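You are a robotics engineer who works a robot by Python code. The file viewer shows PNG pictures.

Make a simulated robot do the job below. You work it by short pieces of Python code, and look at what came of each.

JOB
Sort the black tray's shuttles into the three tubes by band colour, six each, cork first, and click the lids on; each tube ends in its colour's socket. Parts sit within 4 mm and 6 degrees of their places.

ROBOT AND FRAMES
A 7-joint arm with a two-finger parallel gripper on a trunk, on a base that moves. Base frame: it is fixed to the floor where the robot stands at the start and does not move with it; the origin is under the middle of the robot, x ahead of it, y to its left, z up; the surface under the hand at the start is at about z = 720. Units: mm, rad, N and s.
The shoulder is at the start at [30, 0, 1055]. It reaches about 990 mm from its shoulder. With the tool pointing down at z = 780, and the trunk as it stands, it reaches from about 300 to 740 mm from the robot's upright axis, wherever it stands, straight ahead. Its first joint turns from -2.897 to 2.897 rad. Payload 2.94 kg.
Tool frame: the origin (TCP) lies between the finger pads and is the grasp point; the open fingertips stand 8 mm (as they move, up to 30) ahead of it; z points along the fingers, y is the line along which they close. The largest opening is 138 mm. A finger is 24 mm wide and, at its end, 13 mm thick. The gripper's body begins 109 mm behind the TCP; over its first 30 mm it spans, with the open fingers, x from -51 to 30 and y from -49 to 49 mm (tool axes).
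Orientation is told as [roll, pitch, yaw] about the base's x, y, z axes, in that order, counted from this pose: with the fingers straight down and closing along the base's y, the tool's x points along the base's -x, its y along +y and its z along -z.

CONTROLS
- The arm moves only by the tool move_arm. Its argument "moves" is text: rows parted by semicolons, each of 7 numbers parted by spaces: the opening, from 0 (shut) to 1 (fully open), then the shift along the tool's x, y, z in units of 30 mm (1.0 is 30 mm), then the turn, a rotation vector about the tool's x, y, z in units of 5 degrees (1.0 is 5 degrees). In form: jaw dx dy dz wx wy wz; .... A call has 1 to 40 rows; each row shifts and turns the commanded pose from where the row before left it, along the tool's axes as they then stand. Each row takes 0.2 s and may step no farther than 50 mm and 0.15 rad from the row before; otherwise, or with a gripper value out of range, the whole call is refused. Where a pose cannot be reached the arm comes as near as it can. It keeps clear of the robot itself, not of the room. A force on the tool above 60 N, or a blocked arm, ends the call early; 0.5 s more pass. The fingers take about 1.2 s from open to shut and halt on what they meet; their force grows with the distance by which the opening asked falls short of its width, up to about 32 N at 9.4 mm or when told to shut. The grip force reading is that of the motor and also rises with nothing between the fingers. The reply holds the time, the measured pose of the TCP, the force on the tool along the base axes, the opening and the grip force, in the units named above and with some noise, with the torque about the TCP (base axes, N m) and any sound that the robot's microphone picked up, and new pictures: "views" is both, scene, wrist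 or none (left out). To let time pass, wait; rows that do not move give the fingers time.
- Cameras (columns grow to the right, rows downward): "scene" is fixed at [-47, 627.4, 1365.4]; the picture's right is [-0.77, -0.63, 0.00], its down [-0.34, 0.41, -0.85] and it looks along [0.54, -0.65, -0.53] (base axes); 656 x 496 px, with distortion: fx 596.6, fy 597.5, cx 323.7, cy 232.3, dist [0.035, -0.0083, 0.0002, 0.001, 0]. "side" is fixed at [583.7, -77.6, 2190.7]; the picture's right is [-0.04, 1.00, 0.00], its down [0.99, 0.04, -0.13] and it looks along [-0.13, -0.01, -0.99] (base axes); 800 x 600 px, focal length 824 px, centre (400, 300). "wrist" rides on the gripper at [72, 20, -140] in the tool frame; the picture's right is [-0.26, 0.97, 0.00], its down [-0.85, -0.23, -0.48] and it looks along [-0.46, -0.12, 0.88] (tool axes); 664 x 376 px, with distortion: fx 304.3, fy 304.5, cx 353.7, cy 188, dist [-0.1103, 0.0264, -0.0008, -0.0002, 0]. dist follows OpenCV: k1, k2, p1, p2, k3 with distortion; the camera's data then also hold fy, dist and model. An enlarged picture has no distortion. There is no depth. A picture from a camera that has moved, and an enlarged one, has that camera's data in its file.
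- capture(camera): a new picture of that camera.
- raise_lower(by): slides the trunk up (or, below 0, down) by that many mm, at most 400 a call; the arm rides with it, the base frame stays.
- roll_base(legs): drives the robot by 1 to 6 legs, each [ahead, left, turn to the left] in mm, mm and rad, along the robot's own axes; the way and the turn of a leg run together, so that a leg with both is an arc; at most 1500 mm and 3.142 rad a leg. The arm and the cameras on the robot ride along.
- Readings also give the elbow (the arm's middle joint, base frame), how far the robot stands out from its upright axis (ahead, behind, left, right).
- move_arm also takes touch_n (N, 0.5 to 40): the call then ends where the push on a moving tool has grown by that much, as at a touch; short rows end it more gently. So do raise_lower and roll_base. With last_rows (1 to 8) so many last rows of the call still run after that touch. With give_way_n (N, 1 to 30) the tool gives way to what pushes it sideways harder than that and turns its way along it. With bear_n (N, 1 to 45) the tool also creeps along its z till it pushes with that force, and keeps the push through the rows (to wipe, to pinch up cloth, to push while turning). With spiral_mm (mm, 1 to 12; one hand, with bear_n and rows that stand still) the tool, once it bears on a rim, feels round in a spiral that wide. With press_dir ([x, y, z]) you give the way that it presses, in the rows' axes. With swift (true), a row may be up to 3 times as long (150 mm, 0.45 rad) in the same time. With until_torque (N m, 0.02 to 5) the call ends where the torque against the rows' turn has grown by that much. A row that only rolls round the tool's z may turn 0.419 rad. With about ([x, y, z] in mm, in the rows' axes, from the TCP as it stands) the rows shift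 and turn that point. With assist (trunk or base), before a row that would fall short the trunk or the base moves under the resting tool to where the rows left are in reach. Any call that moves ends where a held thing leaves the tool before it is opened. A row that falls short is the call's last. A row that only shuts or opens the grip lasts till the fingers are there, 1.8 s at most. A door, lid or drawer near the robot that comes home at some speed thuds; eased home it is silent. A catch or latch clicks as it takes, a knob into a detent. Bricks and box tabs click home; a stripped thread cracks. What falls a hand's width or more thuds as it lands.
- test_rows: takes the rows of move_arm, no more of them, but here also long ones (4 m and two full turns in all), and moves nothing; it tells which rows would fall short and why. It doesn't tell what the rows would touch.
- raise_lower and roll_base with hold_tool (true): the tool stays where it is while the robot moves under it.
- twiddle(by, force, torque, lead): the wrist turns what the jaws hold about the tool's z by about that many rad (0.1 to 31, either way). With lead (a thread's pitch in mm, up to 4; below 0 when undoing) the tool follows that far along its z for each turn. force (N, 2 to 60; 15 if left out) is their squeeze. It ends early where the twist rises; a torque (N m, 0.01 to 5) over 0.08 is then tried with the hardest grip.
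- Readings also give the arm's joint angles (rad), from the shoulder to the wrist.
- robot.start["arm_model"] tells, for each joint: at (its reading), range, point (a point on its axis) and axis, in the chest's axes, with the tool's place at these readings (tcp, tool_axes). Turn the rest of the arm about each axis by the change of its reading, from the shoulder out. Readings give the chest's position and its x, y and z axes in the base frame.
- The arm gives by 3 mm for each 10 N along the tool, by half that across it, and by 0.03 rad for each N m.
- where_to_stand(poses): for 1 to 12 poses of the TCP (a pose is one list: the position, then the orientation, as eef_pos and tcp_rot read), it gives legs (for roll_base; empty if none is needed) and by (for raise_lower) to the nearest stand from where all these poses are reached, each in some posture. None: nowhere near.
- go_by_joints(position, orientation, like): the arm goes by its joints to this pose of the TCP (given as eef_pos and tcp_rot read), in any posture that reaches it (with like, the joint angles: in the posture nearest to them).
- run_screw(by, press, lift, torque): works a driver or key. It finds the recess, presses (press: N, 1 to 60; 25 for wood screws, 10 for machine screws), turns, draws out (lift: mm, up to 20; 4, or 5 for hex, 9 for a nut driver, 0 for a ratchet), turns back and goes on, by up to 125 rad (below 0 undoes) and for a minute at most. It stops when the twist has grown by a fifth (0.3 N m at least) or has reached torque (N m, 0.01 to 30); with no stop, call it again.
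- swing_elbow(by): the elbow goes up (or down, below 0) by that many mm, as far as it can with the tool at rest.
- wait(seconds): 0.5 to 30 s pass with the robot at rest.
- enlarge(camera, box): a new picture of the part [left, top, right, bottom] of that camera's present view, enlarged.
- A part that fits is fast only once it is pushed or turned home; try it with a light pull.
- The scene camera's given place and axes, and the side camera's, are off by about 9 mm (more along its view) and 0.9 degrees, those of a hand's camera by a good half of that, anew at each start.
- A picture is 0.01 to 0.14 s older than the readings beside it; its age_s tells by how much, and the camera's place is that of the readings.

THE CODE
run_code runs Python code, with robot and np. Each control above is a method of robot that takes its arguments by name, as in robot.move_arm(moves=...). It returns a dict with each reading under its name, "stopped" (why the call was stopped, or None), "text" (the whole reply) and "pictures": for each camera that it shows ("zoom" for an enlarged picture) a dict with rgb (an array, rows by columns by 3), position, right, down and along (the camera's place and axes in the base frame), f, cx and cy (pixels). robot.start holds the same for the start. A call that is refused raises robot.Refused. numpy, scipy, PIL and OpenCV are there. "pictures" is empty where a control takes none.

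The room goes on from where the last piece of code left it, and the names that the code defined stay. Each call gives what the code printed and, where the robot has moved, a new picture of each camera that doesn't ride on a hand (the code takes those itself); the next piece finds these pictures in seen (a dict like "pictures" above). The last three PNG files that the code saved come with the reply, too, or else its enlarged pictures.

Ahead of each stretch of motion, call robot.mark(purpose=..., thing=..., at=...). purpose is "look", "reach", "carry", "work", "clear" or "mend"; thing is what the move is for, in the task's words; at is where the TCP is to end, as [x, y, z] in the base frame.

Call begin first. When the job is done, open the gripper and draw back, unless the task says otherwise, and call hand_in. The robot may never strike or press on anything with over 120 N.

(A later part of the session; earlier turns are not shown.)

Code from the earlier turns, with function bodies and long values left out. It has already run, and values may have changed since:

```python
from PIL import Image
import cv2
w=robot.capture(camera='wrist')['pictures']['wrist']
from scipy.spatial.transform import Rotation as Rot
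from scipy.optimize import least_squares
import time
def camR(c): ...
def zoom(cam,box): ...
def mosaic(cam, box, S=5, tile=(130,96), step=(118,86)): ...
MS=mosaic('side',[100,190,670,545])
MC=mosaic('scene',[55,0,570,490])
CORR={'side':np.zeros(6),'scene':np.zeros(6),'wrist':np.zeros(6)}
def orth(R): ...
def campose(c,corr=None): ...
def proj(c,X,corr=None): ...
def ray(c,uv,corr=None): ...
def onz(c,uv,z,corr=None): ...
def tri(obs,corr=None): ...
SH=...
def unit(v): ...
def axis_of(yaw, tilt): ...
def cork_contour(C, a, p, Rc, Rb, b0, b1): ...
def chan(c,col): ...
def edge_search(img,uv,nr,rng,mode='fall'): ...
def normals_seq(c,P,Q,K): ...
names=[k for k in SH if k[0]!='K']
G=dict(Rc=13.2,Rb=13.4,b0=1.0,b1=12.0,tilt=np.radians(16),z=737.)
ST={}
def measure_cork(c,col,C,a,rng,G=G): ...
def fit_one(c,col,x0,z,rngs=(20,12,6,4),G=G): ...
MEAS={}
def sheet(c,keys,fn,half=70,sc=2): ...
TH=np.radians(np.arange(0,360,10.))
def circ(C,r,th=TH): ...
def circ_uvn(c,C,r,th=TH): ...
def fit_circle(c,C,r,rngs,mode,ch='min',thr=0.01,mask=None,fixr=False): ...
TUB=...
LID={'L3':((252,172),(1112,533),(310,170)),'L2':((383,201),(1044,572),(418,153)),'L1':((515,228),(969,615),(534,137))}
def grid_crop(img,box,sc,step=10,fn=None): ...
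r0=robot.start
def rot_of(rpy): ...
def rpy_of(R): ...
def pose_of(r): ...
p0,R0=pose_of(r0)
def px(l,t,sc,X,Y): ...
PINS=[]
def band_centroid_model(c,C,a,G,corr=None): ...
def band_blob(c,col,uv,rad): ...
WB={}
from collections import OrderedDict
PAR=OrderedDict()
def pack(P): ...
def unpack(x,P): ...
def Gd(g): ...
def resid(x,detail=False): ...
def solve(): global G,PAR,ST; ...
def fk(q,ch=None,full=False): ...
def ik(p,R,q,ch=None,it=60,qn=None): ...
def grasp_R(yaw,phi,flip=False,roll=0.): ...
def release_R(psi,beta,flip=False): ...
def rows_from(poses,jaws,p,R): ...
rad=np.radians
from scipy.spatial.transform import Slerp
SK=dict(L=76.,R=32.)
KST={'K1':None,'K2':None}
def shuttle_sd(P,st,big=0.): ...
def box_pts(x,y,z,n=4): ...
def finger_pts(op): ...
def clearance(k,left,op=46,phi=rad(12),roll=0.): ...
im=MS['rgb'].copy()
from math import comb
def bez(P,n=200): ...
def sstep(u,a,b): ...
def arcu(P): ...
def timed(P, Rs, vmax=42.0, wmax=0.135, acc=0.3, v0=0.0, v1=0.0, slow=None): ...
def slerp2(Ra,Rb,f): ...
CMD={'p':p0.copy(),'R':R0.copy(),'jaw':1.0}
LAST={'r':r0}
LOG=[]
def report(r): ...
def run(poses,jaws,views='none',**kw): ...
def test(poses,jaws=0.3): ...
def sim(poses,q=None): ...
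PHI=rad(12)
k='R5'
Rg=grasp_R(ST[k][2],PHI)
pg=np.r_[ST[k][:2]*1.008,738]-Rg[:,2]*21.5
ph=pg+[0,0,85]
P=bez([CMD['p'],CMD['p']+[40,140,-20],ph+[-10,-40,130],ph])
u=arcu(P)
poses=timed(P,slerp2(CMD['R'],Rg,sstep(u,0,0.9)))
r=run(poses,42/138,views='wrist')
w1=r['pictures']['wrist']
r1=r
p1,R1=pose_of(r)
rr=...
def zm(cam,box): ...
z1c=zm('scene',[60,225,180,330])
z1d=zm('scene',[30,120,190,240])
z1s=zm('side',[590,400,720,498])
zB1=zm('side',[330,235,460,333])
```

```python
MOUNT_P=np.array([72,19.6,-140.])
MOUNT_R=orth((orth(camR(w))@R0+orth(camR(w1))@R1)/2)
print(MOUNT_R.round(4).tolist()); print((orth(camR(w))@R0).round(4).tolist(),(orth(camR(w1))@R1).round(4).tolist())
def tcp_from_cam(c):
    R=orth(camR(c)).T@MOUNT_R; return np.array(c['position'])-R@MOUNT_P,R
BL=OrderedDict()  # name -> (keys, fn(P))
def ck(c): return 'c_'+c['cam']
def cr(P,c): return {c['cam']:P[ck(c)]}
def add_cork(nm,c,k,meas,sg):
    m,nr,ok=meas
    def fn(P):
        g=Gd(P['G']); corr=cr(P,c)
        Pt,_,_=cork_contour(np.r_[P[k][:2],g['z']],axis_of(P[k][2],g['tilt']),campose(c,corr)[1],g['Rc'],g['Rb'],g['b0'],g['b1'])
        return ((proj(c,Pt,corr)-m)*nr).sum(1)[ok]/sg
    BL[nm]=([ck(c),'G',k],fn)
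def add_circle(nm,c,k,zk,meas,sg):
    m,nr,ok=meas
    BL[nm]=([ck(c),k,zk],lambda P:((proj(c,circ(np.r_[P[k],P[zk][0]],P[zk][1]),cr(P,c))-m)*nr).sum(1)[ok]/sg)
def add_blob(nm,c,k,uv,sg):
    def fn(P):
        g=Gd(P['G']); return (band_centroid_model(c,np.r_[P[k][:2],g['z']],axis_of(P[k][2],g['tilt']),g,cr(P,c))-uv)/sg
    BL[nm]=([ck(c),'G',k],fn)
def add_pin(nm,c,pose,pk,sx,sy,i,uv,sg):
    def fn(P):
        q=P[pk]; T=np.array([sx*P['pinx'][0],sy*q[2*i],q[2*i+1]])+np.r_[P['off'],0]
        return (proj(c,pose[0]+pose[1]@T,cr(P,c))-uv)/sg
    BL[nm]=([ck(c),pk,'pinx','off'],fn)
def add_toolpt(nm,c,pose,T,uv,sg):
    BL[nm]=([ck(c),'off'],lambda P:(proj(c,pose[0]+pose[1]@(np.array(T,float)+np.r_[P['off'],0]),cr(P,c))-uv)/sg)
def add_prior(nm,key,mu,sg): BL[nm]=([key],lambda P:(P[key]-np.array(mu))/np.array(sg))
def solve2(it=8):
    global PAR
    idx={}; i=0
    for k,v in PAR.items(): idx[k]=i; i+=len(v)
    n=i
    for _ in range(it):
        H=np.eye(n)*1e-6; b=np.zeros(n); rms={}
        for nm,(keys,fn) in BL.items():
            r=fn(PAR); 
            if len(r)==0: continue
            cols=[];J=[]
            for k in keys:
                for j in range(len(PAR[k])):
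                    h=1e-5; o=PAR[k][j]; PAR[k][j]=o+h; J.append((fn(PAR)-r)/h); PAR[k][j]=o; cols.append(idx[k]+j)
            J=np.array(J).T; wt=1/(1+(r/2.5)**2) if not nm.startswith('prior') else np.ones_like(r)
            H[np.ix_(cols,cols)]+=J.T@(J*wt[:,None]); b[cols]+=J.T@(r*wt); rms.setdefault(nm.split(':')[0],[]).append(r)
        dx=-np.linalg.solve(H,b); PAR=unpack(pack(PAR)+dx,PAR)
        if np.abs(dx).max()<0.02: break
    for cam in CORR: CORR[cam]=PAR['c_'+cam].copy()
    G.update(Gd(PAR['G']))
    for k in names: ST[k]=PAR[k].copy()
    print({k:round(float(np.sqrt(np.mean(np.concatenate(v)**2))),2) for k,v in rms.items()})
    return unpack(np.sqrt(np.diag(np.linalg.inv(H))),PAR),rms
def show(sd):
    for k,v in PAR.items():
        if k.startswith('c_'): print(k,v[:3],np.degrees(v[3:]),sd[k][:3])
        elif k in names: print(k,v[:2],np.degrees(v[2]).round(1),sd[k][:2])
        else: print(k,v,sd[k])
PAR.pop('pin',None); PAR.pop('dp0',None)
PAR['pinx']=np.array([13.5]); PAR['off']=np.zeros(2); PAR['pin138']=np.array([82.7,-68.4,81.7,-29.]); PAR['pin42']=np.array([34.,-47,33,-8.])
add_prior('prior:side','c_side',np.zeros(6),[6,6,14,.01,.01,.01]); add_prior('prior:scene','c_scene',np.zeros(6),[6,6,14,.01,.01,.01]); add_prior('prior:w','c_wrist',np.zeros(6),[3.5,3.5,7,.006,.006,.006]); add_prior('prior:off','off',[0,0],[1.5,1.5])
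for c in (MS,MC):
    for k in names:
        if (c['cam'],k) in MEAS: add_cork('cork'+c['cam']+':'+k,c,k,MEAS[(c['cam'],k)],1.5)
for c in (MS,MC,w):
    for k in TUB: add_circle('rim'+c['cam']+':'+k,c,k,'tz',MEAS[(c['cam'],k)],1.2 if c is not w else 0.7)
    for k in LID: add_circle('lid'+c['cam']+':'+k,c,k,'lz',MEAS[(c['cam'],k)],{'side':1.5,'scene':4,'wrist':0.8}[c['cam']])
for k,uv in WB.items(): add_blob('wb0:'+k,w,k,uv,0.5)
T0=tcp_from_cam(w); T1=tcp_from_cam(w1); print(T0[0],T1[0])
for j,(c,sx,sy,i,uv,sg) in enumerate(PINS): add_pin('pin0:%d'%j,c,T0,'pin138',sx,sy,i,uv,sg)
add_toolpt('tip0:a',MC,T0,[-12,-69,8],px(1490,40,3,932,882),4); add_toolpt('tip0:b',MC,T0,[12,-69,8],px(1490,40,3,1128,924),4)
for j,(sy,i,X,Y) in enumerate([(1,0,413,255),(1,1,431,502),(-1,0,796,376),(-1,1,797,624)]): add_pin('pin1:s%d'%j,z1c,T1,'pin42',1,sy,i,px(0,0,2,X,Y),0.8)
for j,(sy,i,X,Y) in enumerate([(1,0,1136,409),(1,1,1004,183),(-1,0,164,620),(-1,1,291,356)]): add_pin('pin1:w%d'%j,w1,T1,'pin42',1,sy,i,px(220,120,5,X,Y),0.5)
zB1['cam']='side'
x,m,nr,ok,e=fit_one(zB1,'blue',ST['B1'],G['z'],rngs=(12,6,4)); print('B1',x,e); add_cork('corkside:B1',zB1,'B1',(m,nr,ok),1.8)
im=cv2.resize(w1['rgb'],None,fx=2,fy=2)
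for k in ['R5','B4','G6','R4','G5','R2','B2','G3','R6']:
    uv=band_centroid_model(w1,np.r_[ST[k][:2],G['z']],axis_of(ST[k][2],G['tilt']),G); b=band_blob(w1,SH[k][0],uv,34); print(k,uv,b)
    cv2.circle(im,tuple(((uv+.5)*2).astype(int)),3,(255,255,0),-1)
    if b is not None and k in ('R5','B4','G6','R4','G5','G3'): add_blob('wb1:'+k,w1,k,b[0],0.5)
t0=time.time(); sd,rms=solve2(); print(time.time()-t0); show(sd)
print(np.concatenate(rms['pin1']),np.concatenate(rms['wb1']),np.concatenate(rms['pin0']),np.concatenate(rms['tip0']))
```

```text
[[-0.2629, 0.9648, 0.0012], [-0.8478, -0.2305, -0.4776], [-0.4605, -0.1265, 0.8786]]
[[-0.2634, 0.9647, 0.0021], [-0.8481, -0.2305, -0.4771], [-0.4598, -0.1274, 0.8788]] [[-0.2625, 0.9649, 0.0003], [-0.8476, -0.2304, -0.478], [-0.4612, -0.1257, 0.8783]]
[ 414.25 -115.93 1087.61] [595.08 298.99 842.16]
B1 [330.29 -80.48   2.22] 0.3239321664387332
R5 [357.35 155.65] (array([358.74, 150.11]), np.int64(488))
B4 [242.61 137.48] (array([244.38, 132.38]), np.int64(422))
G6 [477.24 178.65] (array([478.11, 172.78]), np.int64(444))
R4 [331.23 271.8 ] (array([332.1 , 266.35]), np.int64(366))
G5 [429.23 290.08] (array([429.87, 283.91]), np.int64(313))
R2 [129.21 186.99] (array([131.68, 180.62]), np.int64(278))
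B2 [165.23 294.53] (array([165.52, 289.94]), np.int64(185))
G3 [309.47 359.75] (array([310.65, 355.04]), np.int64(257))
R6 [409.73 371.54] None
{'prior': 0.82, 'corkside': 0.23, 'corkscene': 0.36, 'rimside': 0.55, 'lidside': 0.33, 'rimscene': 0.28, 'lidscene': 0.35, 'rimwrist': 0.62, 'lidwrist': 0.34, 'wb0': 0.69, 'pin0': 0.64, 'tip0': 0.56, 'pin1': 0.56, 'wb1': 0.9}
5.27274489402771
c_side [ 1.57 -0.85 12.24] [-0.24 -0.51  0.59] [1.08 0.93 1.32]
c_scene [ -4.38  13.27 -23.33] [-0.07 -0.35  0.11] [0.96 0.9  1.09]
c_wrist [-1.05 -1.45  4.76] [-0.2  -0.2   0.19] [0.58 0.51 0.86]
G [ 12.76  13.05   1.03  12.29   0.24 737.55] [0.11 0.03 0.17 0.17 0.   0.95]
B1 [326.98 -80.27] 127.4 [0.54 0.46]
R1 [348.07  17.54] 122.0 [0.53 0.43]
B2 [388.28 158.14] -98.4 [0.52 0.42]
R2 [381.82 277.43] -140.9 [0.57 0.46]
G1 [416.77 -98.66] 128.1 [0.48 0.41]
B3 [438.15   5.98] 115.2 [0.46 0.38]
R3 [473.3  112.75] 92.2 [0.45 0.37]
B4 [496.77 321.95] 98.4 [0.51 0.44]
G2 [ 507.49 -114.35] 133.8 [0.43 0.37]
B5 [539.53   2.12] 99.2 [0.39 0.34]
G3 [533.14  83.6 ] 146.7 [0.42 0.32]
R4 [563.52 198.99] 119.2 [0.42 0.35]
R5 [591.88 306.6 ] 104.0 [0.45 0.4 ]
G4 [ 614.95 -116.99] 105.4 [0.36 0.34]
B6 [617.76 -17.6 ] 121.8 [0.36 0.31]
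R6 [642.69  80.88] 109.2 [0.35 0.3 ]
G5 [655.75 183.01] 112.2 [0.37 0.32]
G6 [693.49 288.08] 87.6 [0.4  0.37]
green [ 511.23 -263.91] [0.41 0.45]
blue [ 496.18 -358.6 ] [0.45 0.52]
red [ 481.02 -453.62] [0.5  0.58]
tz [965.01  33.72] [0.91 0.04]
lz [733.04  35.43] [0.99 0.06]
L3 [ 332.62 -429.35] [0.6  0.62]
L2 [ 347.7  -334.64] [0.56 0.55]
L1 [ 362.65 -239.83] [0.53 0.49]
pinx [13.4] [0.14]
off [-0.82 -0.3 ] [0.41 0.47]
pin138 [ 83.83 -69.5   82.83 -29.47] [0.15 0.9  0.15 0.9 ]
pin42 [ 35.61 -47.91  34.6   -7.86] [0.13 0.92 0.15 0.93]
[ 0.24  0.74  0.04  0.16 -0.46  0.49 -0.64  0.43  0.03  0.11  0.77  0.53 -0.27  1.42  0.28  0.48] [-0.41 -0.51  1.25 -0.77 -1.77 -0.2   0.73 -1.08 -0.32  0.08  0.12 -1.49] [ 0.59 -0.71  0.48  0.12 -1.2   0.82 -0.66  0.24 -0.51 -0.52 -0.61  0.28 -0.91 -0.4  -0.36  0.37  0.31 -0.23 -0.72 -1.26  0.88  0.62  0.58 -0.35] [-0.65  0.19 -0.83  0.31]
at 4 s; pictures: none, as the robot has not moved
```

```python
SK.update(L=74.5,R=31.8)
def wcap():
    c=robot.capture(camera='wrist')['pictures']['wrist']; c['cam']='wrist'; return c
def anchor(c=None,verbose=True):
    c=wcap() if c is None else c; c['cam']='wrist'
    p,R=tcp_from_cam(c); p=p+R@np.r_[PAR['off'],0]
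    if verbose: print('  F-pose',p,'off from aim',p-CMD['p'],'deg',np.degrees(Rot.from_matrix(R@CMD['R'].T).as_rotvec()))
    CMD['p'],CMD['R']=p,R; return c
ZC=21.6
def grasp_pose(k,phi=None,roll=0.,dz=0.,s0=0.):
    R=grasp_R(ST[k][2],PHI if phi is None else phi,roll=roll)
    return np.r_[ST[k][:2],G['z']+dz]-axis_of(ST[k][2],G['tilt'])*s0-R[:,2]*ZC,R
anchor()
pg,Rg=grasp_pose('R5')
P=bez([CMD['p'],pg+[0,0,45],pg+[0,0,25],pg]); u=arcu(P)
poses=timed(P,slerp2(CMD['R'],Rg,sstep(u,0,0.6)),vmax=25,acc=0.3)
print(len(poses),pg)
JO=42/138; JC=21/138
r=run(poses+[poses[-1]]*2,[JO]*(len(poses)+1)+[JC],views='wrist')
wg=anchor(r['pictures']['wrist'])
z=zm('scene',[85,265,205,365])
Image.fromarray(cv2.resize(wg['rgb'],None,fx=2,fy=2,interpolation=cv2.INTER_CUBIC)).save('a.png'); Image.fromarray(cv2.resize(z['rgb'],None,fx=1.6,fy=1.6,interpolation=cv2.INTER_CUBIC)).save('b.png')
```

```text
F-pose [594.99 298.13 841.99] off from aim [-2.44 -0.63 -2.04] deg [-0.08  0.05 -0.15]
7 [592.97 302.24 758.68]
t 6.4 stop None pos [595.4 303.  759.1] err [2.43 0.76 0.42] rot err deg [-0.04  0.05  0.39] w 25.9 gf 13.8 F [0.3, 1.1, -0.4] q [-0.382, 1.042, 0.04, 1.169, 0.22, 0.911, 1.59] chest [0.6, 0.0, 1054.6] base [-5.7, -1.2, 0.001]
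   >> mean force: [0.17, 0.03, 0.08]
   >> joints allow a turn about the tool's z of: [1.745, -5.236]
  F-pose [593.1  301.66 760.05] off from aim [ 0.13 -0.58  1.37] deg [ 0.08 -0.03  0.42]
at 6 s; pictures: scene, side, a.png, b.png
```

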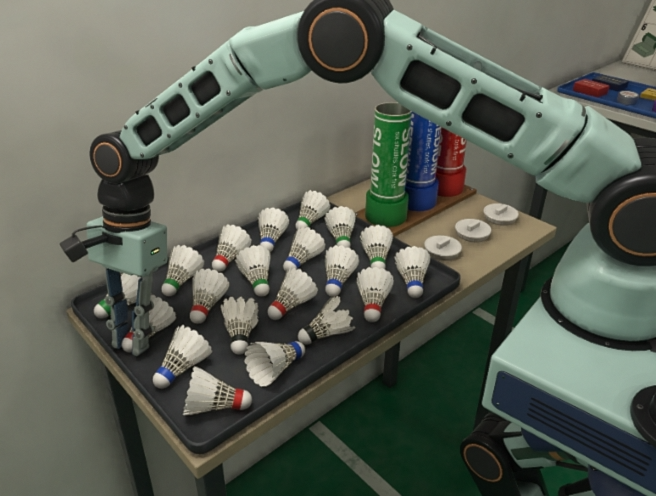

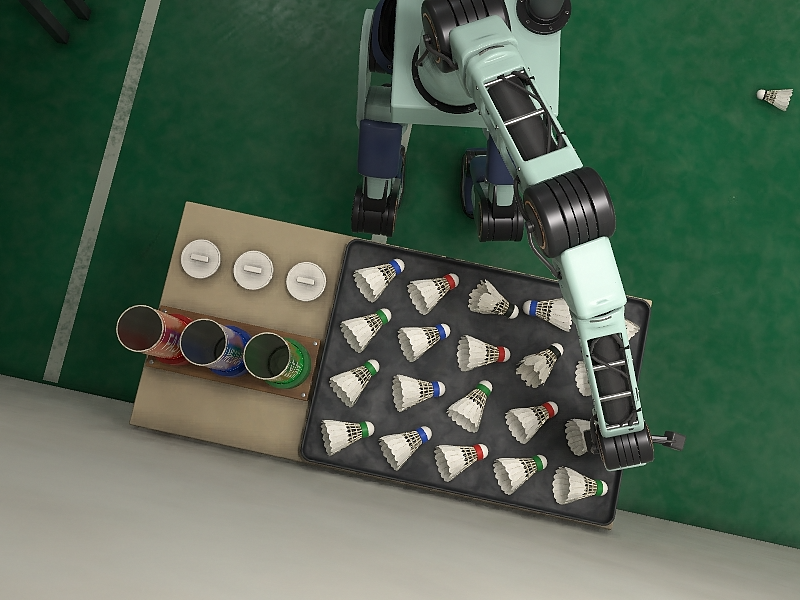

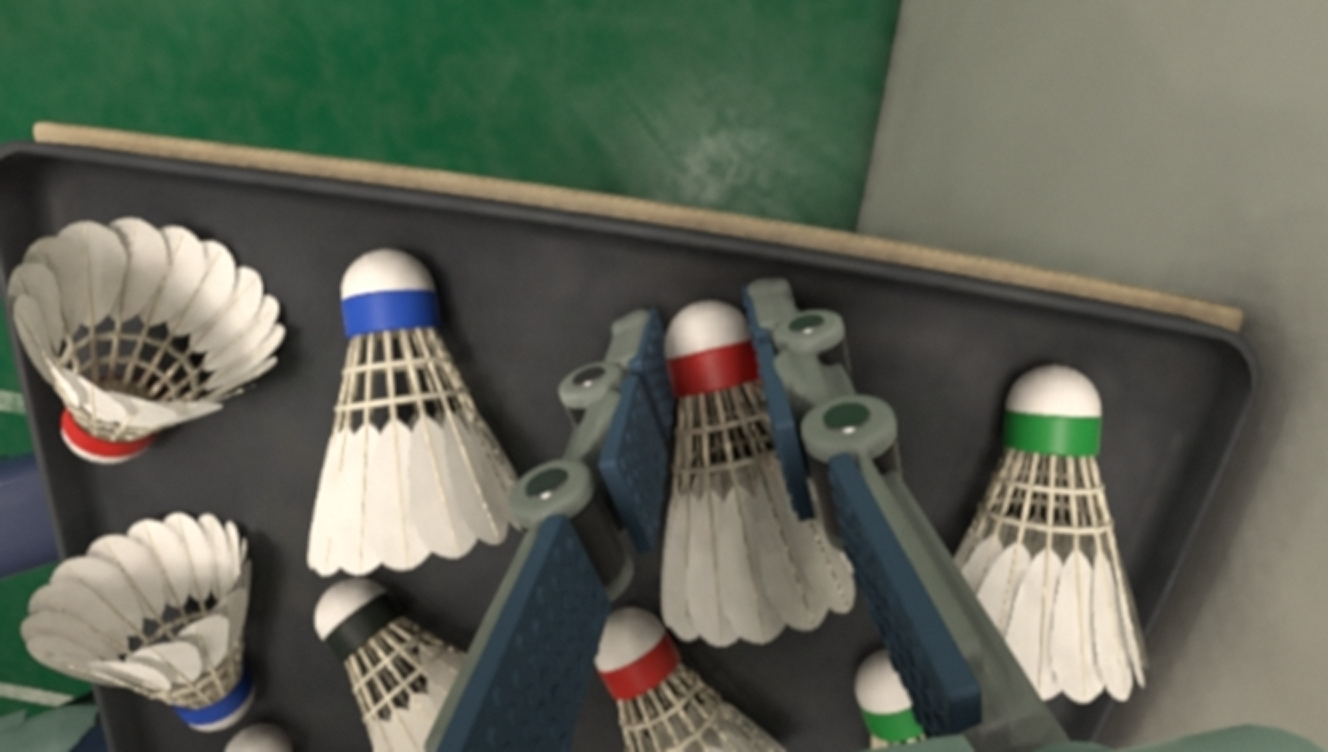

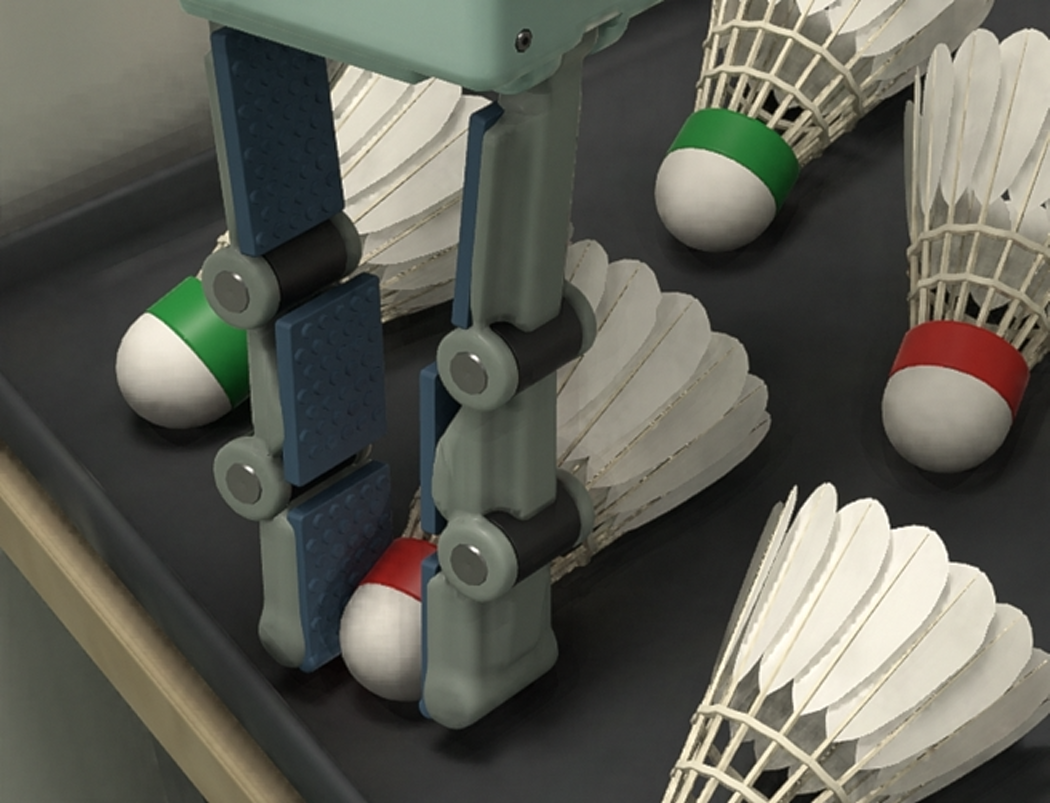

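```python
WALL_N=unit([1,-0.163,0]); WALL_D=WALL_N@np.array([721.,0,0])
def hand_pts(op):
    L=[finger_pts(op)[::3],box_pts((-30,30),(-50,50),(-175,-105),10),box_pts((-52,-30),(-20,20),(-160,-105),10),box_pts((60,100),(3,45),(-175,-130),8),box_pts((30,60),(0,25),(-170,-150),8)]
    h=op/2
    for sg in (1,-1): L.append(box_pts((-13,13),(sg*min(h,16),sg*max(h+22,40)),(-105,-50),10))
    return np.vstack(L)
def shuttle_pts(Ct,at):
    t=unit(np.cross(at,[0,1,0.01])); n=np.cross(at,t); L=[Ct+at*13]
    for s,r in [(-7,11),(0,13),(12,13),(30,17),(50,24),(75,32)]: L.append(Ct-at*s+r*(np.outer(np.cos(TH[::2]),t)+np.outer(np.sin(TH[::2]),n)))
    return np.vstack(L)
def tube_sd(P,k,top=None):
    top=PAR['tz'][0] if top is None else top
    r=np.linalg.norm(P[:,:2]-PAR[k],axis=1)-35; z=P[:,2]-top
    d=np.where((r<0)&(z<0),np.maximum(r,z),np.hypot(np.maximum(r,0),np.maximum(z,0)))
    z2=P[:,2]-790; r2=r-8
    return np.minimum(d,np.where((r2<0)&(z2<0),np.maximum(r2,z2),np.hypot(np.maximum(r2,0),np.maximum(z2,0))))
LEFT=list(names)
def check(poses,ops,held=None,skip=(),q=None,verbose=True):
    if np.isscalar(ops): ops=[ops]*len(poses)
    Q=sim(poses,q); out={'tube':[], 'wall':[], 'sh':[], 'floor':[], 'held_sh':[]}
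    prev=(CMD['p'],CMD['R']) if q is None else poses[0]
    for (p,R),op,qq in zip(poses,ops,Q):
        H=hand_pts(op); sub=[(p,R),((p+prev[0])/2,slerp2(prev[1],R,0.5).as_matrix())]; prev=(p,R)
        X=np.vstack([H@Rr.T+pp for pp,Rr in sub]); S=np.vstack([shuttle_pts(*held)@Rr.T+pp for pp,Rr in sub]) if held is not None else X[:1]
        pts=fk(qq[:7],full=True)[2]; A=np.vstack([np.linspace(pts[3],pts[5],8),np.linspace(pts[5],p-R[:,2]*200,3)])
        out['tube'].append(min(min(tube_sd(np.vstack([X,S]),k).min(),tube_sd(A,k).min()-62) for k in TUB))
        out['wall'].append(min((WALL_D-np.vstack([X,S])@WALL_N).min(),(WALL_D-A@WALL_N).min()-60))
        oth=[(ST[j],0) for j in LEFT if j not in skip]+[(v,0) for v in KST.values()]
        Xl=X[X[:,2]<830]; Sl=S[S[:,2]<830]
        out['sh'].append(min([shuttle_sd(Xl,s,b).min() for s,b in oth]) if len(Xl) else 99)
        out['held_sh'].append(min([shuttle_sd(Sl,s,b).min() for s,b in oth]) if len(Sl) and held is not None else 99)
        out['floor'].append(X[:,2].min()-724.5)
    res={k:(round(float(min(v)),1),int(np.argmin(v))) for k,v in out.items()}
    if verbose: print('n',len(poses),res,'ikerr',Q[:,7].max().round(1),'max dq',np.abs(np.diff(Q[:,:7],axis=0)).max(0),'min j6',Q[:,5].min().round(2),'end',Q[-1,:7])
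    return res,Q,out
PSI={'green':-78,'blue':-75,'red':-72}
def held_in_tool(k,p,R): return R.T@(np.r_[ST[k][:2],G['z']]-p)*[1,0,1],unit(R.T@axis_of(ST[k][2],G['tilt'])*[1,0,1])
def release_pose(col,held,h=19.):
    Ct,at=held; beta=np.arctan2(at[2],at[0]); R=release_R(rad(PSI[col]),beta)
    return np.r_[PAR[col],PAR['tz'][0]+h]-R@Ct,R
def carry_path(col,held,p,R,h=19.,lift=45.,ua=0.04,ub=0.93):
    pr,Rr=release_pose(col,held,h); hd=unit(np.r_[(p-pr)[:2],0]); D=np.linalg.norm((p-pr)[:2])
    a=p+[0,0,lift]
    top=pr[2]+75
    Pb=bez([a,a+[0,0,150],np.r_[(p+(pr-p)*0.25)[:2],top],np.r_[(pr+hd*min(60,D*0.2))[:2],top+10],pr+[0,0,45],pr])
    u=arcu(Pb); P=np.vstack([np.linspace(p,a,15)[:-1],Pb]); f=np.r_[np.zeros(14),sstep(u,ua,ub)*0.6+0.4*np.clip((u-ua)/(ub-ua),0,1)]
    return timed(P,slerp2(R,Rr,f),vmax=46,wmax=0.14,acc=0.25)
held=held_in_tool('R5',CMD['p'],CMD['R']); print(held)
poses=carry_path('red',held,CMD['p'],CMD['R'])
res,Q,out=check(poses,26,held,skip=['R5']); print(test(poses)); print(np.array(out['tube']).round()); print(Q[::3])
```

```text
(array([ 0.27,  0.  , 23.06]), array([0.9 , 0.  , 0.43]))
n 24 {'tube': (5.4, 23), 'wall': (92.2, 2), 'sh': (31.6, 0), 'floor': (6.6, 0), 'held_sh': (20.8, 0)} ikerr 0.0 max dq [0.1  0.08 0.02 0.08 0.17 0.06 0.1 ] min j6 0.72 end [ 0.49  0.42 -0.01  2.06 -1.96  0.73  2.47]
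every row is in reach
[382. 387. 395. 405. 416. 398. 360. 318. 277. 237. 199. 166. 140. 116.  83.  58.  53.  55.  55.  50.  33.  18.   9.   5.]
[[-0.39  1.02  0.02  1.18  0.24  0.91  1.58  0.  ]
 [-0.4   0.89  0.    1.19  0.23  1.05  1.6   0.  ]
 [-0.35  0.65 -0.02  1.31  0.04  1.18  1.64  0.  ]
 [-0.28  0.45 -0.02  1.49 -0.24  1.19  1.66  0.  ]
 [-0.19  0.31 -0.02  1.72 -0.59  1.12  1.73  0.  ]
 [-0.03  0.23 -0.02  1.94 -1.01  0.98  1.88  0.  ]
 [ 0.23  0.25 -0.02  2.07 -1.49  0.83  2.14  0.  ]
 [ 0.47  0.38 -0.02  2.06 -1.89  0.72  2.39  0.  ]]
at 6 s; pictures: scene, side
```

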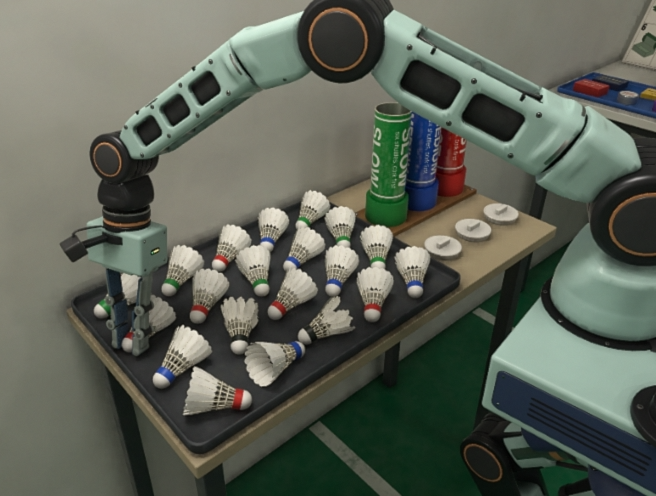

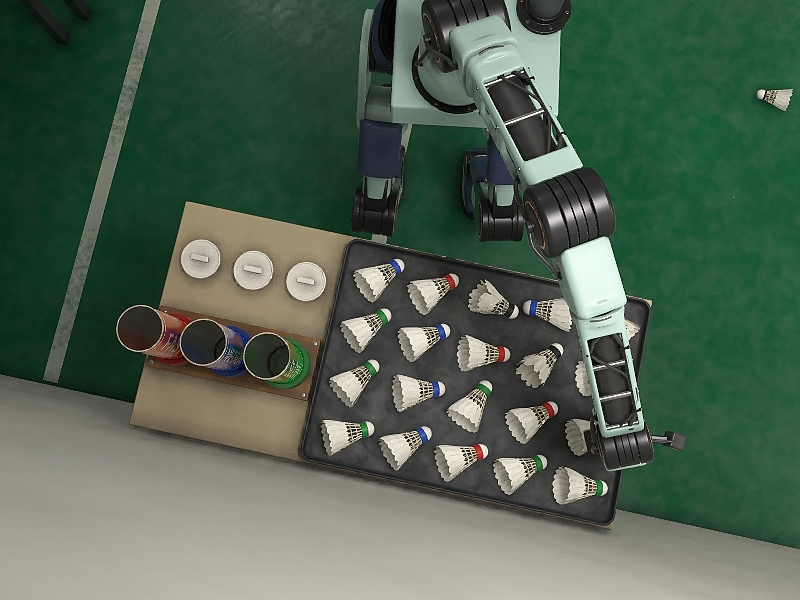

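```python
poses=carry_path('red',held,CMD['p'],CMD['R'],h=20.5)
robot.mark(purpose='carry',thing='red shuttle to the red tube',at=poses[-1][0].round().tolist())
r=run(poses,JC,views='wrist')
wr=anchor(r['pictures']['wrist'])
zc=zm('scene',[395,15,515,115]); zs=zm('side',[80,270,240,390])
Image.fromarray(cv2.resize(wr['rgb'],None,fx=2,fy=2,interpolation=cv2.INTER_CUBIC)).save('a.png'); Image.fromarray(cv2.resize(zc['rgb'],None,fx=1.6,fy=1.6,interpolation=cv2.INTER_CUBIC)).save('b.png'); Image.fromarray(zs['rgb']).save('c.png')
```

```text
t 11.5 stop None pos [ 471.7 -433.2  996.1] err [-2.94  0.78  0.33] rot err deg [-0.21  0.3  -0.29] w 25.9 gf 13.7 F [0.5, 0.6, 0.1] q [-0.086, 0.517, -0.696, 2.065, -1.93, 0.475, 2.627] chest [0.6, 0.0, 1054.8] base [-5.7, -1.2, 0.001]
   >> joints allow a turn about the tool's z of: [0.349, -6.283]
  F-pose [ 470.88 -434.11  996.79] off from aim [-3.75 -0.13  1.01] deg [ 0.    0.31 -0.28]
at 12 s; pictures: scene, side, a.png, b.png, c.png
```

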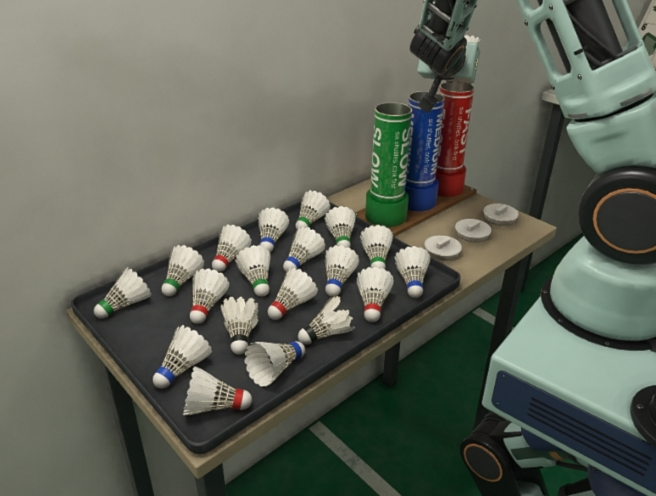

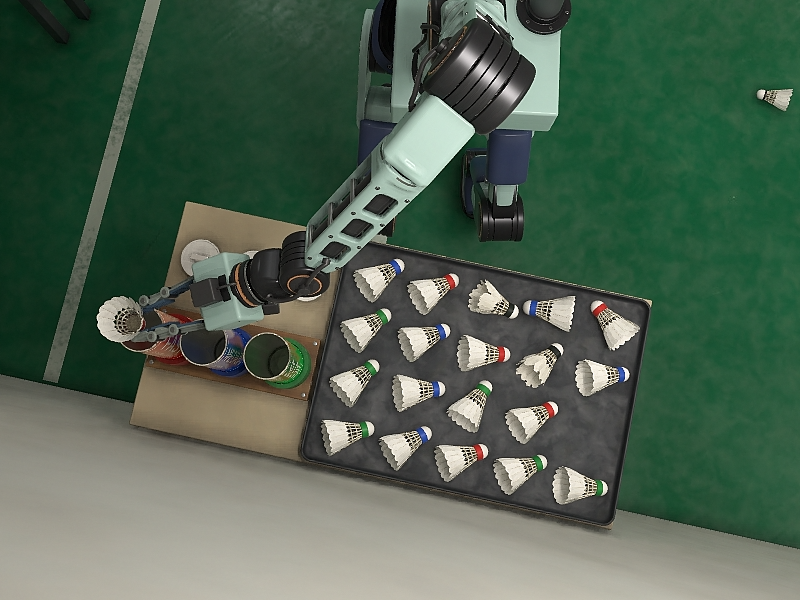

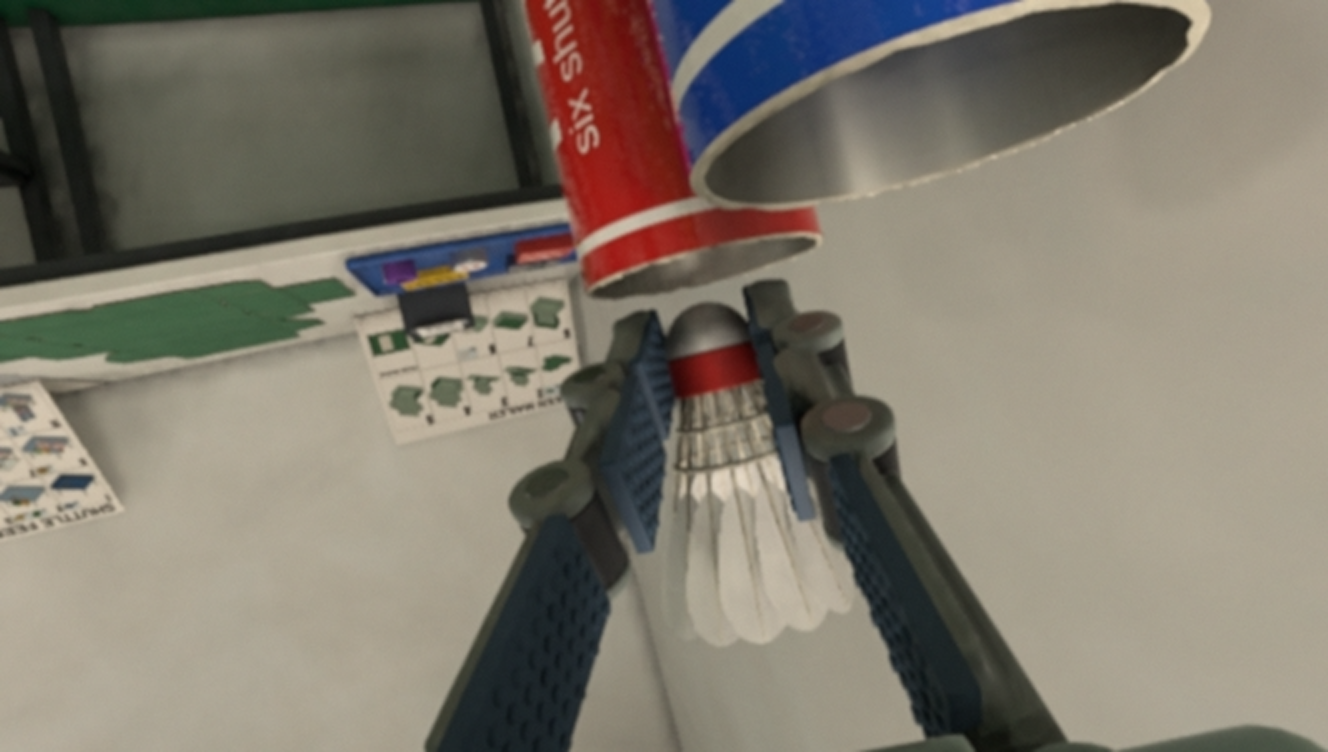

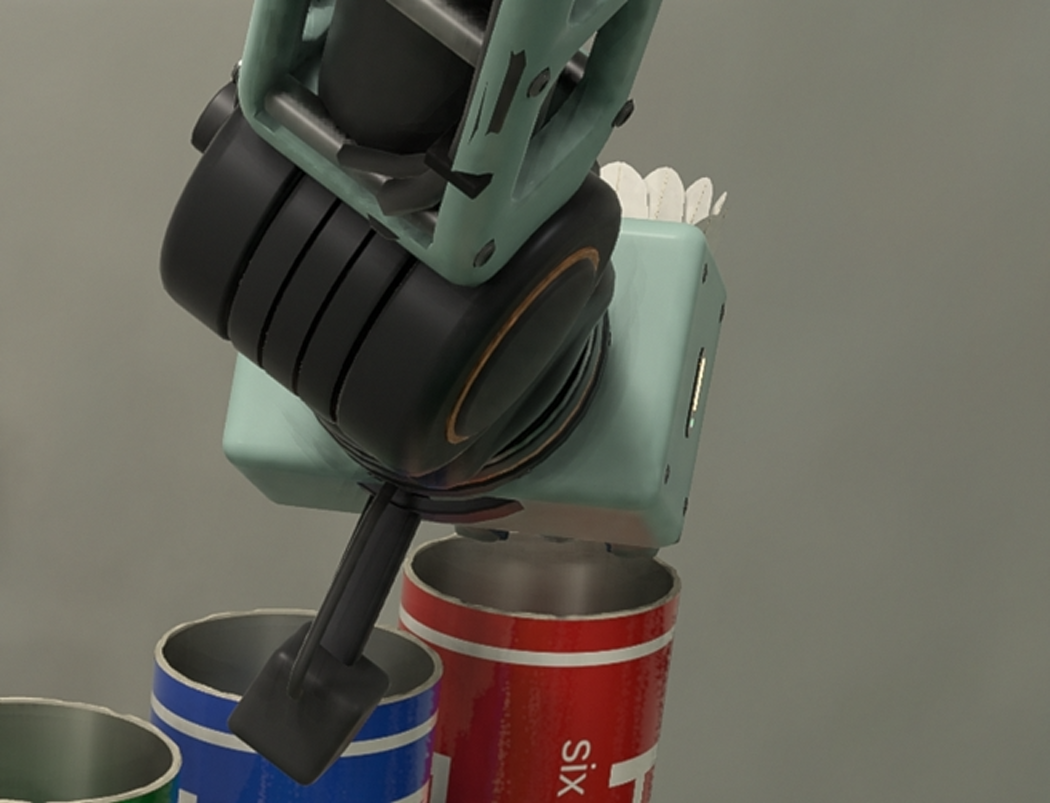

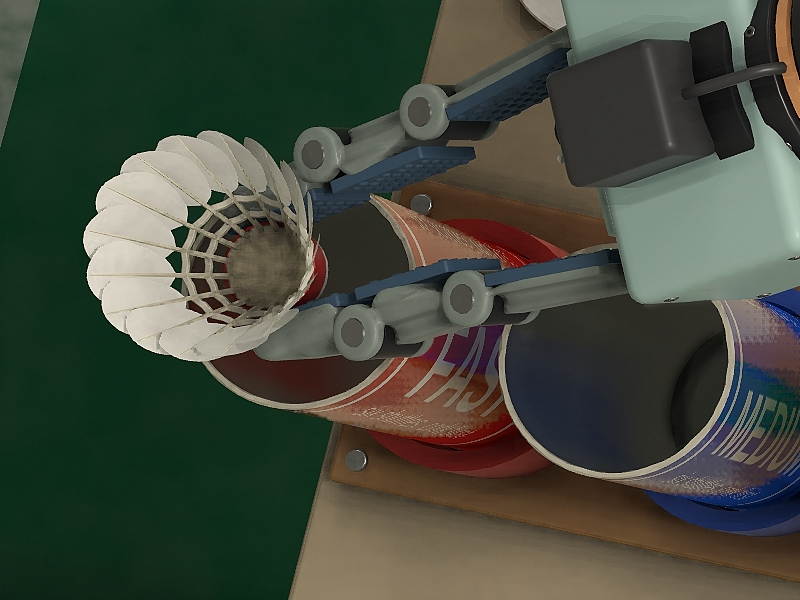

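```python
def HT(p,R): T=np.eye(4); T[:3,:3]=R; T[:3,3]=p; return T
def Fpose(c):
    p,R=tcp_from_cam(c); return HT(p+R@np.r_[PAR['off'],0],R)
inv=np.linalg.inv
Rg_old=poses_old=None
# rebuild the pure command chain
Rh=grasp_R(np.radians(103.9),PHI)
C0=HT(p0,R0); C1=HT(ph,None if False else Rh)
C2=C1@inv(Fpose(w1))@HT(pg,Rg); C3=C2@inv(Fpose(wg))@HT(*poses[-1])
PAIRS=[(C0,w),(C1,w1),(C2,wg),(C3,wr)]
def fitE(pairs,verbose=True):
    Fs=[Fpose(c) for _,c in pairs]; ctr=np.array([500,0,900.])
    def E_of(x): R=Rot.from_rotvec(x[3:]).as_matrix(); return HT(ctr+x[:3]-R@ctr,R)
    def f(x):
        L=[]
        for (C,_),F in zip(pairs,Fs):
            A=E_of(x)@C; L.append(np.r_[F[:3,3]-A[:3,3],Rot.from_matrix(F[:3,:3]@A[:3,:3].T).as_rotvec()/0.004])
        return np.concatenate(L)
    r=least_squares(f,np.zeros(6),x_scale=[1,1,1,.002,.002,.002])
    if verbose:
        res=r.fun.reshape(-1,6); res[:,3:]*=np.degrees(0.004); print('E',r.x[:3],np.degrees(r.x[3:])); print(res)
    return E_of(r.x)
E=fitE(PAIRS)
# new observations
PAR['pin26']=np.array([27.8,-47.9,26.8,-7.9]); T3=tcp_from_cam(wr); T2=tcp_from_cam(wg)
for j,(sy,i,X,Y) in enumerate([(-1,0,420,111),(-1,1,313,154),(1,0,462,298),(1,1,352,332)]): add_pin('pin3:s%d'%j,zs,T3,'pin26',-1,sy,i,np.array([X,Y])-0.5,0.8)
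for j,(sy,i,X,Y) in enumerate([(1,0,231,291),(1,1,243,481),(-1,0,469,373),(-1,1,468,563)]): add_pin('pin2:s%d'%j,z,T2,'pin26',1,sy,i,np.array([X,Y])/1.6-0.5,0.8)
for j,(sy,i,X,Y) in enumerate([(1,0,846,415),(1,1,810,323),(-1,0,542,481),(-1,1,587,377)]): add_pin('pin2:w%d'%j,wg,T2,'pin26',1,sy,i,np.array([X,Y])/2-0.5,0.7)
im=cv2.resize(wr['rgb'],None,fx=2,fy=2,interpolation=cv2.INTER_CUBIC)
for k in ('red','blue'):
    for q in proj(wr,circ(np.r_[PAR[k],PAR['tz'][0]],PAR['tz'][1])): cv2.circle(im,tuple(((q+.5)*2).round().astype(int)),2,(255,255,0),-1)
Image.fromarray(cv2.resize(im[0:420,500:1260],None,fx=1.8,fy=1.8)).save('a.png')
for k in ['B4','G6']:
    uv=band_centroid_model(wg,np.r_[ST[k][:2],G['z']],axis_of(ST[k][2],G['tilt']),G); b=band_blob(wg,SH[k][0],uv,44); print(k,uv,b)
    add_blob('wb2:'+k,wg,k,b[0],0.6)
sd,rms=solve2(); show(sd); print(np.concatenate(rms['pin3']),np.concatenate(rms['pin2']))
```

```text
E [-2.29 -1.05 -0.77] [-0.08  0.09  0.01]
[[ 0.04  0.78 -0.5   0.04 -0.05 -0.04]
 [-0.01  0.48 -0.7  -0.   -0.04 -0.13]
 [ 0.19 -0.11  0.67  0.08 -0.08  0.29]
 [-0.22 -1.15  0.54  0.08  0.23  0.01]]
B4 [195.11 153.38] (array([192.61, 155.32]), np.int64(872))
G6 [524.09 215.74] (array([526.94, 216.99]), np.int64(906))
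{'prior': 0.75, 'corkside': 0.23, 'corkscene': 0.36, 'rimside': 0.55, 'lidside': 0.32, 'rimscene': 0.28, 'lidscene': 0.35, 'rimwrist': 0.63, 'lidwrist': 0.33, 'wb0': 0.69, 'pin0': 0.71, 'tip0': 1.59, 'pin1': 1.15, 'wb1': 0.7, 'pin3': 0.75, 'pin2': 1.28, 'wb2': 3.0}
c_side [ 2.14 -1.86 11.05] [-0.21 -0.48  0.55] [0.98 0.81 0.58]
c_scene [ -4.87  11.2  -23.47] [-0.08 -0.38  0.09] [0.62 0.61 0.6 ]
c_wrist [-0.79 -0.54  2.92] [-0.17 -0.15  0.16] [0.4  0.35 0.29]
G [ 12.74  13.04   1.03  12.28   0.24 740.24] [0.11 0.03 0.17 0.17 0.   0.59]
B1 [327.1  -80.29] 127.3 [0.4  0.27]
R1 [348.23  17.41] 121.9 [0.41 0.24]
B2 [388.5  157.83] -98.5 [0.41 0.25]
R2 [382.12 276.99] -141.0 [0.45 0.26]
G1 [416.78 -98.72] 128.1 [0.36 0.26]
B3 [438.21   5.79] 115.2 [0.36 0.23]
R3 [473.39 112.43] 92.2 [0.36 0.23]
B4 [496.96 321.37] 98.3 [0.39 0.29]
G2 [ 507.39 -114.46] 133.8 [0.33 0.26]
B5 [539.47   1.87] 99.2 [0.32 0.23]
G3 [533.14  83.27] 146.7 [0.34 0.2 ]
R4 [563.56 198.53] 119.3 [0.33 0.24]
R5 [591.97 305.99] 104.0 [0.34 0.29]
G4 [ 614.74 -117.17] 105.4 [0.3  0.25]
B6 [617.61 -17.88] 121.8 [0.3  0.22]
R6 [642.57  80.48] 109.2 [0.29 0.23]
G5 [655.68 182.5 ] 112.2 [0.3  0.25]
G6 [693.48 287.42] 87.7 [0.3 0.3]
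green [ 510.92 -263.77] [0.24 0.3 ]
blue [ 495.83 -358.36] [0.24 0.36]
red [ 480.62 -453.3 ] [0.25 0.42]
tz [967.5   33.69] [0.49 0.04]
lz [735.71  35.4 ] [0.66 0.06]
L3 [ 332.48 -429.06] [0.37 0.45]
L2 [ 347.62 -334.43] [0.36 0.38]
L1 [ 362.62 -239.71] [0.37 0.33]
pinx [13.34] [0.14]
off [-0.64 -0.14] [0.26 0.3 ]
pin138 [ 83.71 -71.72  82.73 -31.77] [0.14 0.4  0.13 0.43]
pin42 [ 35.5  -50.36  34.47 -10.43] [0.13 0.47 0.15 0.51]
pin26 [ 27.31 -50.21  26.37 -10.35] [0.11 0.48 0.12 0.52]
[-1.32 -0.51 -0.05 -0.61 -0.43  0.08  1.33  0.41] [ 0.83 -0.62  0.74  0.38  1.58 -1.15  2.4  -0.21  0.16 -0.18 -2.13 -0.44  2.89 -0.02  0.82 -1.07]
at 12 s; pictures: a.png
```

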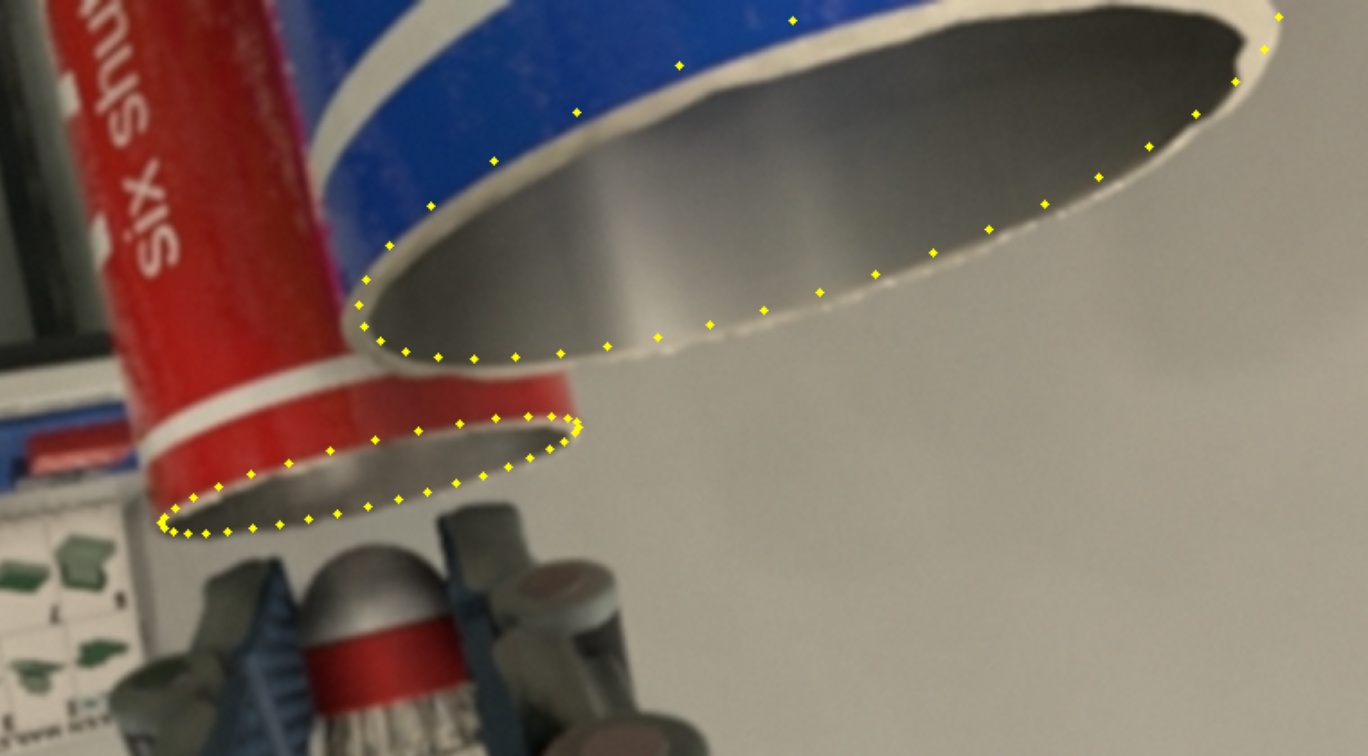

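```python
def campose(c,corr=None):
    corr=CORR if corr is None else corr
    if '_R' not in c: c['_R']=orth(camR(c))
    R=c['_R']; k=corr[c['cam']]
    p=np.array(c['position'],float)+R.T@k[:3]
    R=Rot.from_rotvec(k[3:6]).as_matrix()@R
    return R,p
def fsc(c,corr): 
    k=(CORR if corr is None else corr)[c['cam']]; return 1+(k[6] if len(k)>6 else 0), (k[7] if len(k)>7 else 0), (k[8] if len(k)>8 else 0)
def proj(c,X,corr=None):
    R,p=campose(c,corr); Y=(np.asarray(X,float)-p)@R.T
    x=Y[...,0]/Y[...,2]; y=Y[...,1]/Y[...,2]
    if 'dist' in c and c['dist'] is not None:
        k1,k2,p1,p2,k3=c['dist']; r2=x*x+y*y; g=1+k1*r2+k2*r2*r2+k3*r2**3
        x,y=x*g+2*p1*x*y+p2*(r2+2*x*x), y*g+p1*(r2+2*y*y)+2*p2*x*y
    s,a,b=fsc(c,corr)
    return np.stack([c['f']*(s*x+a)+c['cx']-0.5,c.get('fy',c['f'])*(s*y+b)+c['cy']-0.5],-1)
def ray(c,uv,corr=None):
    R,p=campose(c,corr); uv=np.asarray(uv,float); s,a,b=fsc(c,corr)
    x=((uv[...,0]+0.5-c['cx'])/c['f']-a)/s; y=((uv[...,1]+0.5-c['cy'])/c.get('fy',c['f'])-b)/s
    if 'dist' in c and c['dist'] is not None:
        k1,k2,p1,p2,k3=c['dist']; x0,y0=x.copy(),y.copy()
        for _ in range(30):
            r2=x*x+y*y; g=1+k1*r2+k2*r2*r2+k3*r2**3
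            x,y=(x0-2*p1*x*y-p2*(r2+2*x*x))/g,(y0-p1*(r2+2*y*y)-2*p2*x*y)/g
    d=np.stack([x,y,np.ones_like(x)],-1)@R
    return p,d/np.linalg.norm(d,axis=-1,keepdims=True)
for cam in CORR: PAR['c_'+cam]=np.r_[PAR['c_'+cam][:6],0,0,0]; CORR[cam]=PAR['c_'+cam].copy()
add_prior('prior:side','c_side',np.zeros(9),[6,6,14,.01,.01,.01,.01,.004,.004]); add_prior('prior:scene','c_scene',np.zeros(9),[6,6,14,.01,.01,.01,.01,.004,.004]); add_prior('prior:w','c_wrist',np.zeros(9),[3.5,3.5,7,.006,.006,.006,.01,.004,.004])
def show(sd,brief=False):
    for k,v in PAR.items():
        if k.startswith('c_'): print(k,v[:3],np.degrees(v[3:6]),(v[6:]*100),sd[k][:3],sd[k][6:]*100)
        elif k in names:
            if not brief: print(k,v[:2],np.degrees(v[2]).round(1),sd[k][:2])
        else: print(k,v,sd[k])
def meas_rim(c,k,rngs=(3,),mask=None,thr=0.02):
    uv,nr=circ_uvn(c,np.r_[PAR[k],PAR['tz'][0]],PAR['tz'][1]); m,g,ok=edge_search(chan(c,'min'),uv,nr,rngs[0],'ridge'); ok&=g>thr
    if mask is not None: ok&=mask(m)
    return m,nr,ok
im=cv2.resize(wr['rgb'],None,fx=2,fy=2,interpolation=cv2.INTER_CUBIC)
for k,rg in (('red',2.5),('blue',6)):
    ms=meas_rim(wr,k,(rg,)); add_circle('rim3:'+k,wr,k,'tz',ms,0.8 if k=='red' else 1.5)
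    for q,o in zip(ms[0],ms[2]): cv2.circle(im,tuple(((q+.5)*2).round().astype(int)),2,(255,255,0) if o else (255,0,255),-1)
Image.fromarray(cv2.resize(im[0:420,500:1260],None,fx=1.8,fy=1.8)).save('a.png')
sd,rms=solve2(); show(sd,True); print(np.concatenate(rms['pin3']),np.concatenate(rms['pin2']),np.concatenate(rms['pin1']),np.concatenate(rms['wb2']),np.concatenate(rms['tip0']))
```

```text
{'prior': 0.73, 'corkside': 0.23, 'corkscene': 0.36, 'rimside': 0.56, 'lidside': 0.32, 'rimscene': 0.26, 'lidscene': 0.35, 'rimwrist': 0.55, 'lidwrist': 0.32, 'wb0': 0.54, 'pin0': 0.74, 'tip0': 2.02, 'pin1': 1.15, 'wb1': 0.63, 'pin3': 0.78, 'pin2': 1.19, 'wb2': 2.73, 'rim3': 1.06}
c_side [ 3.31 -2.    8.26] [-0.08 -0.61  0.52] [0.33 0.3  0.2 ] [1.41 1.01 5.41] [0.42 0.21 0.26]
c_scene [ -5.77   9.48 -24.81] [-0.07 -0.35  0.09] [ 0.25 -0.12 -0.05] [0.75 0.89 2.16] [0.21 0.17 0.23]
c_wrist [0.03 0.39 2.22] [ 0.06 -0.29  0.13] [0.19 0.44 0.53] [0.6  0.47 0.47] [0.13 0.16 0.2 ]
G [ 12.72  13.03   1.04  12.27   0.24 741.3 ] [0.11 0.03 0.17 0.17 0.   0.7 ]
green [ 511.04 -263.26] [0.35 0.41]
blue [ 495.88 -357.6 ] [0.34 0.48]
red [ 480.66 -452.24] [0.34 0.57]
tz [968.24  33.63] [0.59 0.05]
lz [736.87  35.28] [0.74 0.07]
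L3 [ 333.02 -427.97] [0.55 0.64]
L2 [ 348.14 -333.68] [0.56 0.52]
L1 [ 363.14 -239.29] [0.56 0.43]
pinx [13.29] [0.13]
off [-1.    0.34] [0.36 0.44]
pin138 [ 83.62 -72.66  82.57 -32.67] [0.16 0.57 0.15 0.59]
pin42 [ 35.44 -51.4   34.4  -11.46] [0.13 0.6  0.15 0.64]
pin26 [ 27.26 -51.28  26.3  -11.47] [0.11 0.64 0.12 0.69]
[-1.48 -0.16 -0.38 -0.08 -0.28  0.44  1.28  0.79] [ 0.75 -0.78  0.64  0.14  1.32 -1.36  2.01 -0.56 -0.01 -0.27 -2.1  -0.46  2.63  0.07  0.82 -0.99] [-0.78  1.24 -0.92  0.51 -1.99  0.7  -2.33  0.38 -0.43  0.43  0.6   0.67 -0.91  2.25  0.22  0.94] [ 2.19 -2.07 -4.5  -0.68] [-0.9   2.6  -1.04  2.77]
at 12 s; pictures: a.png
```

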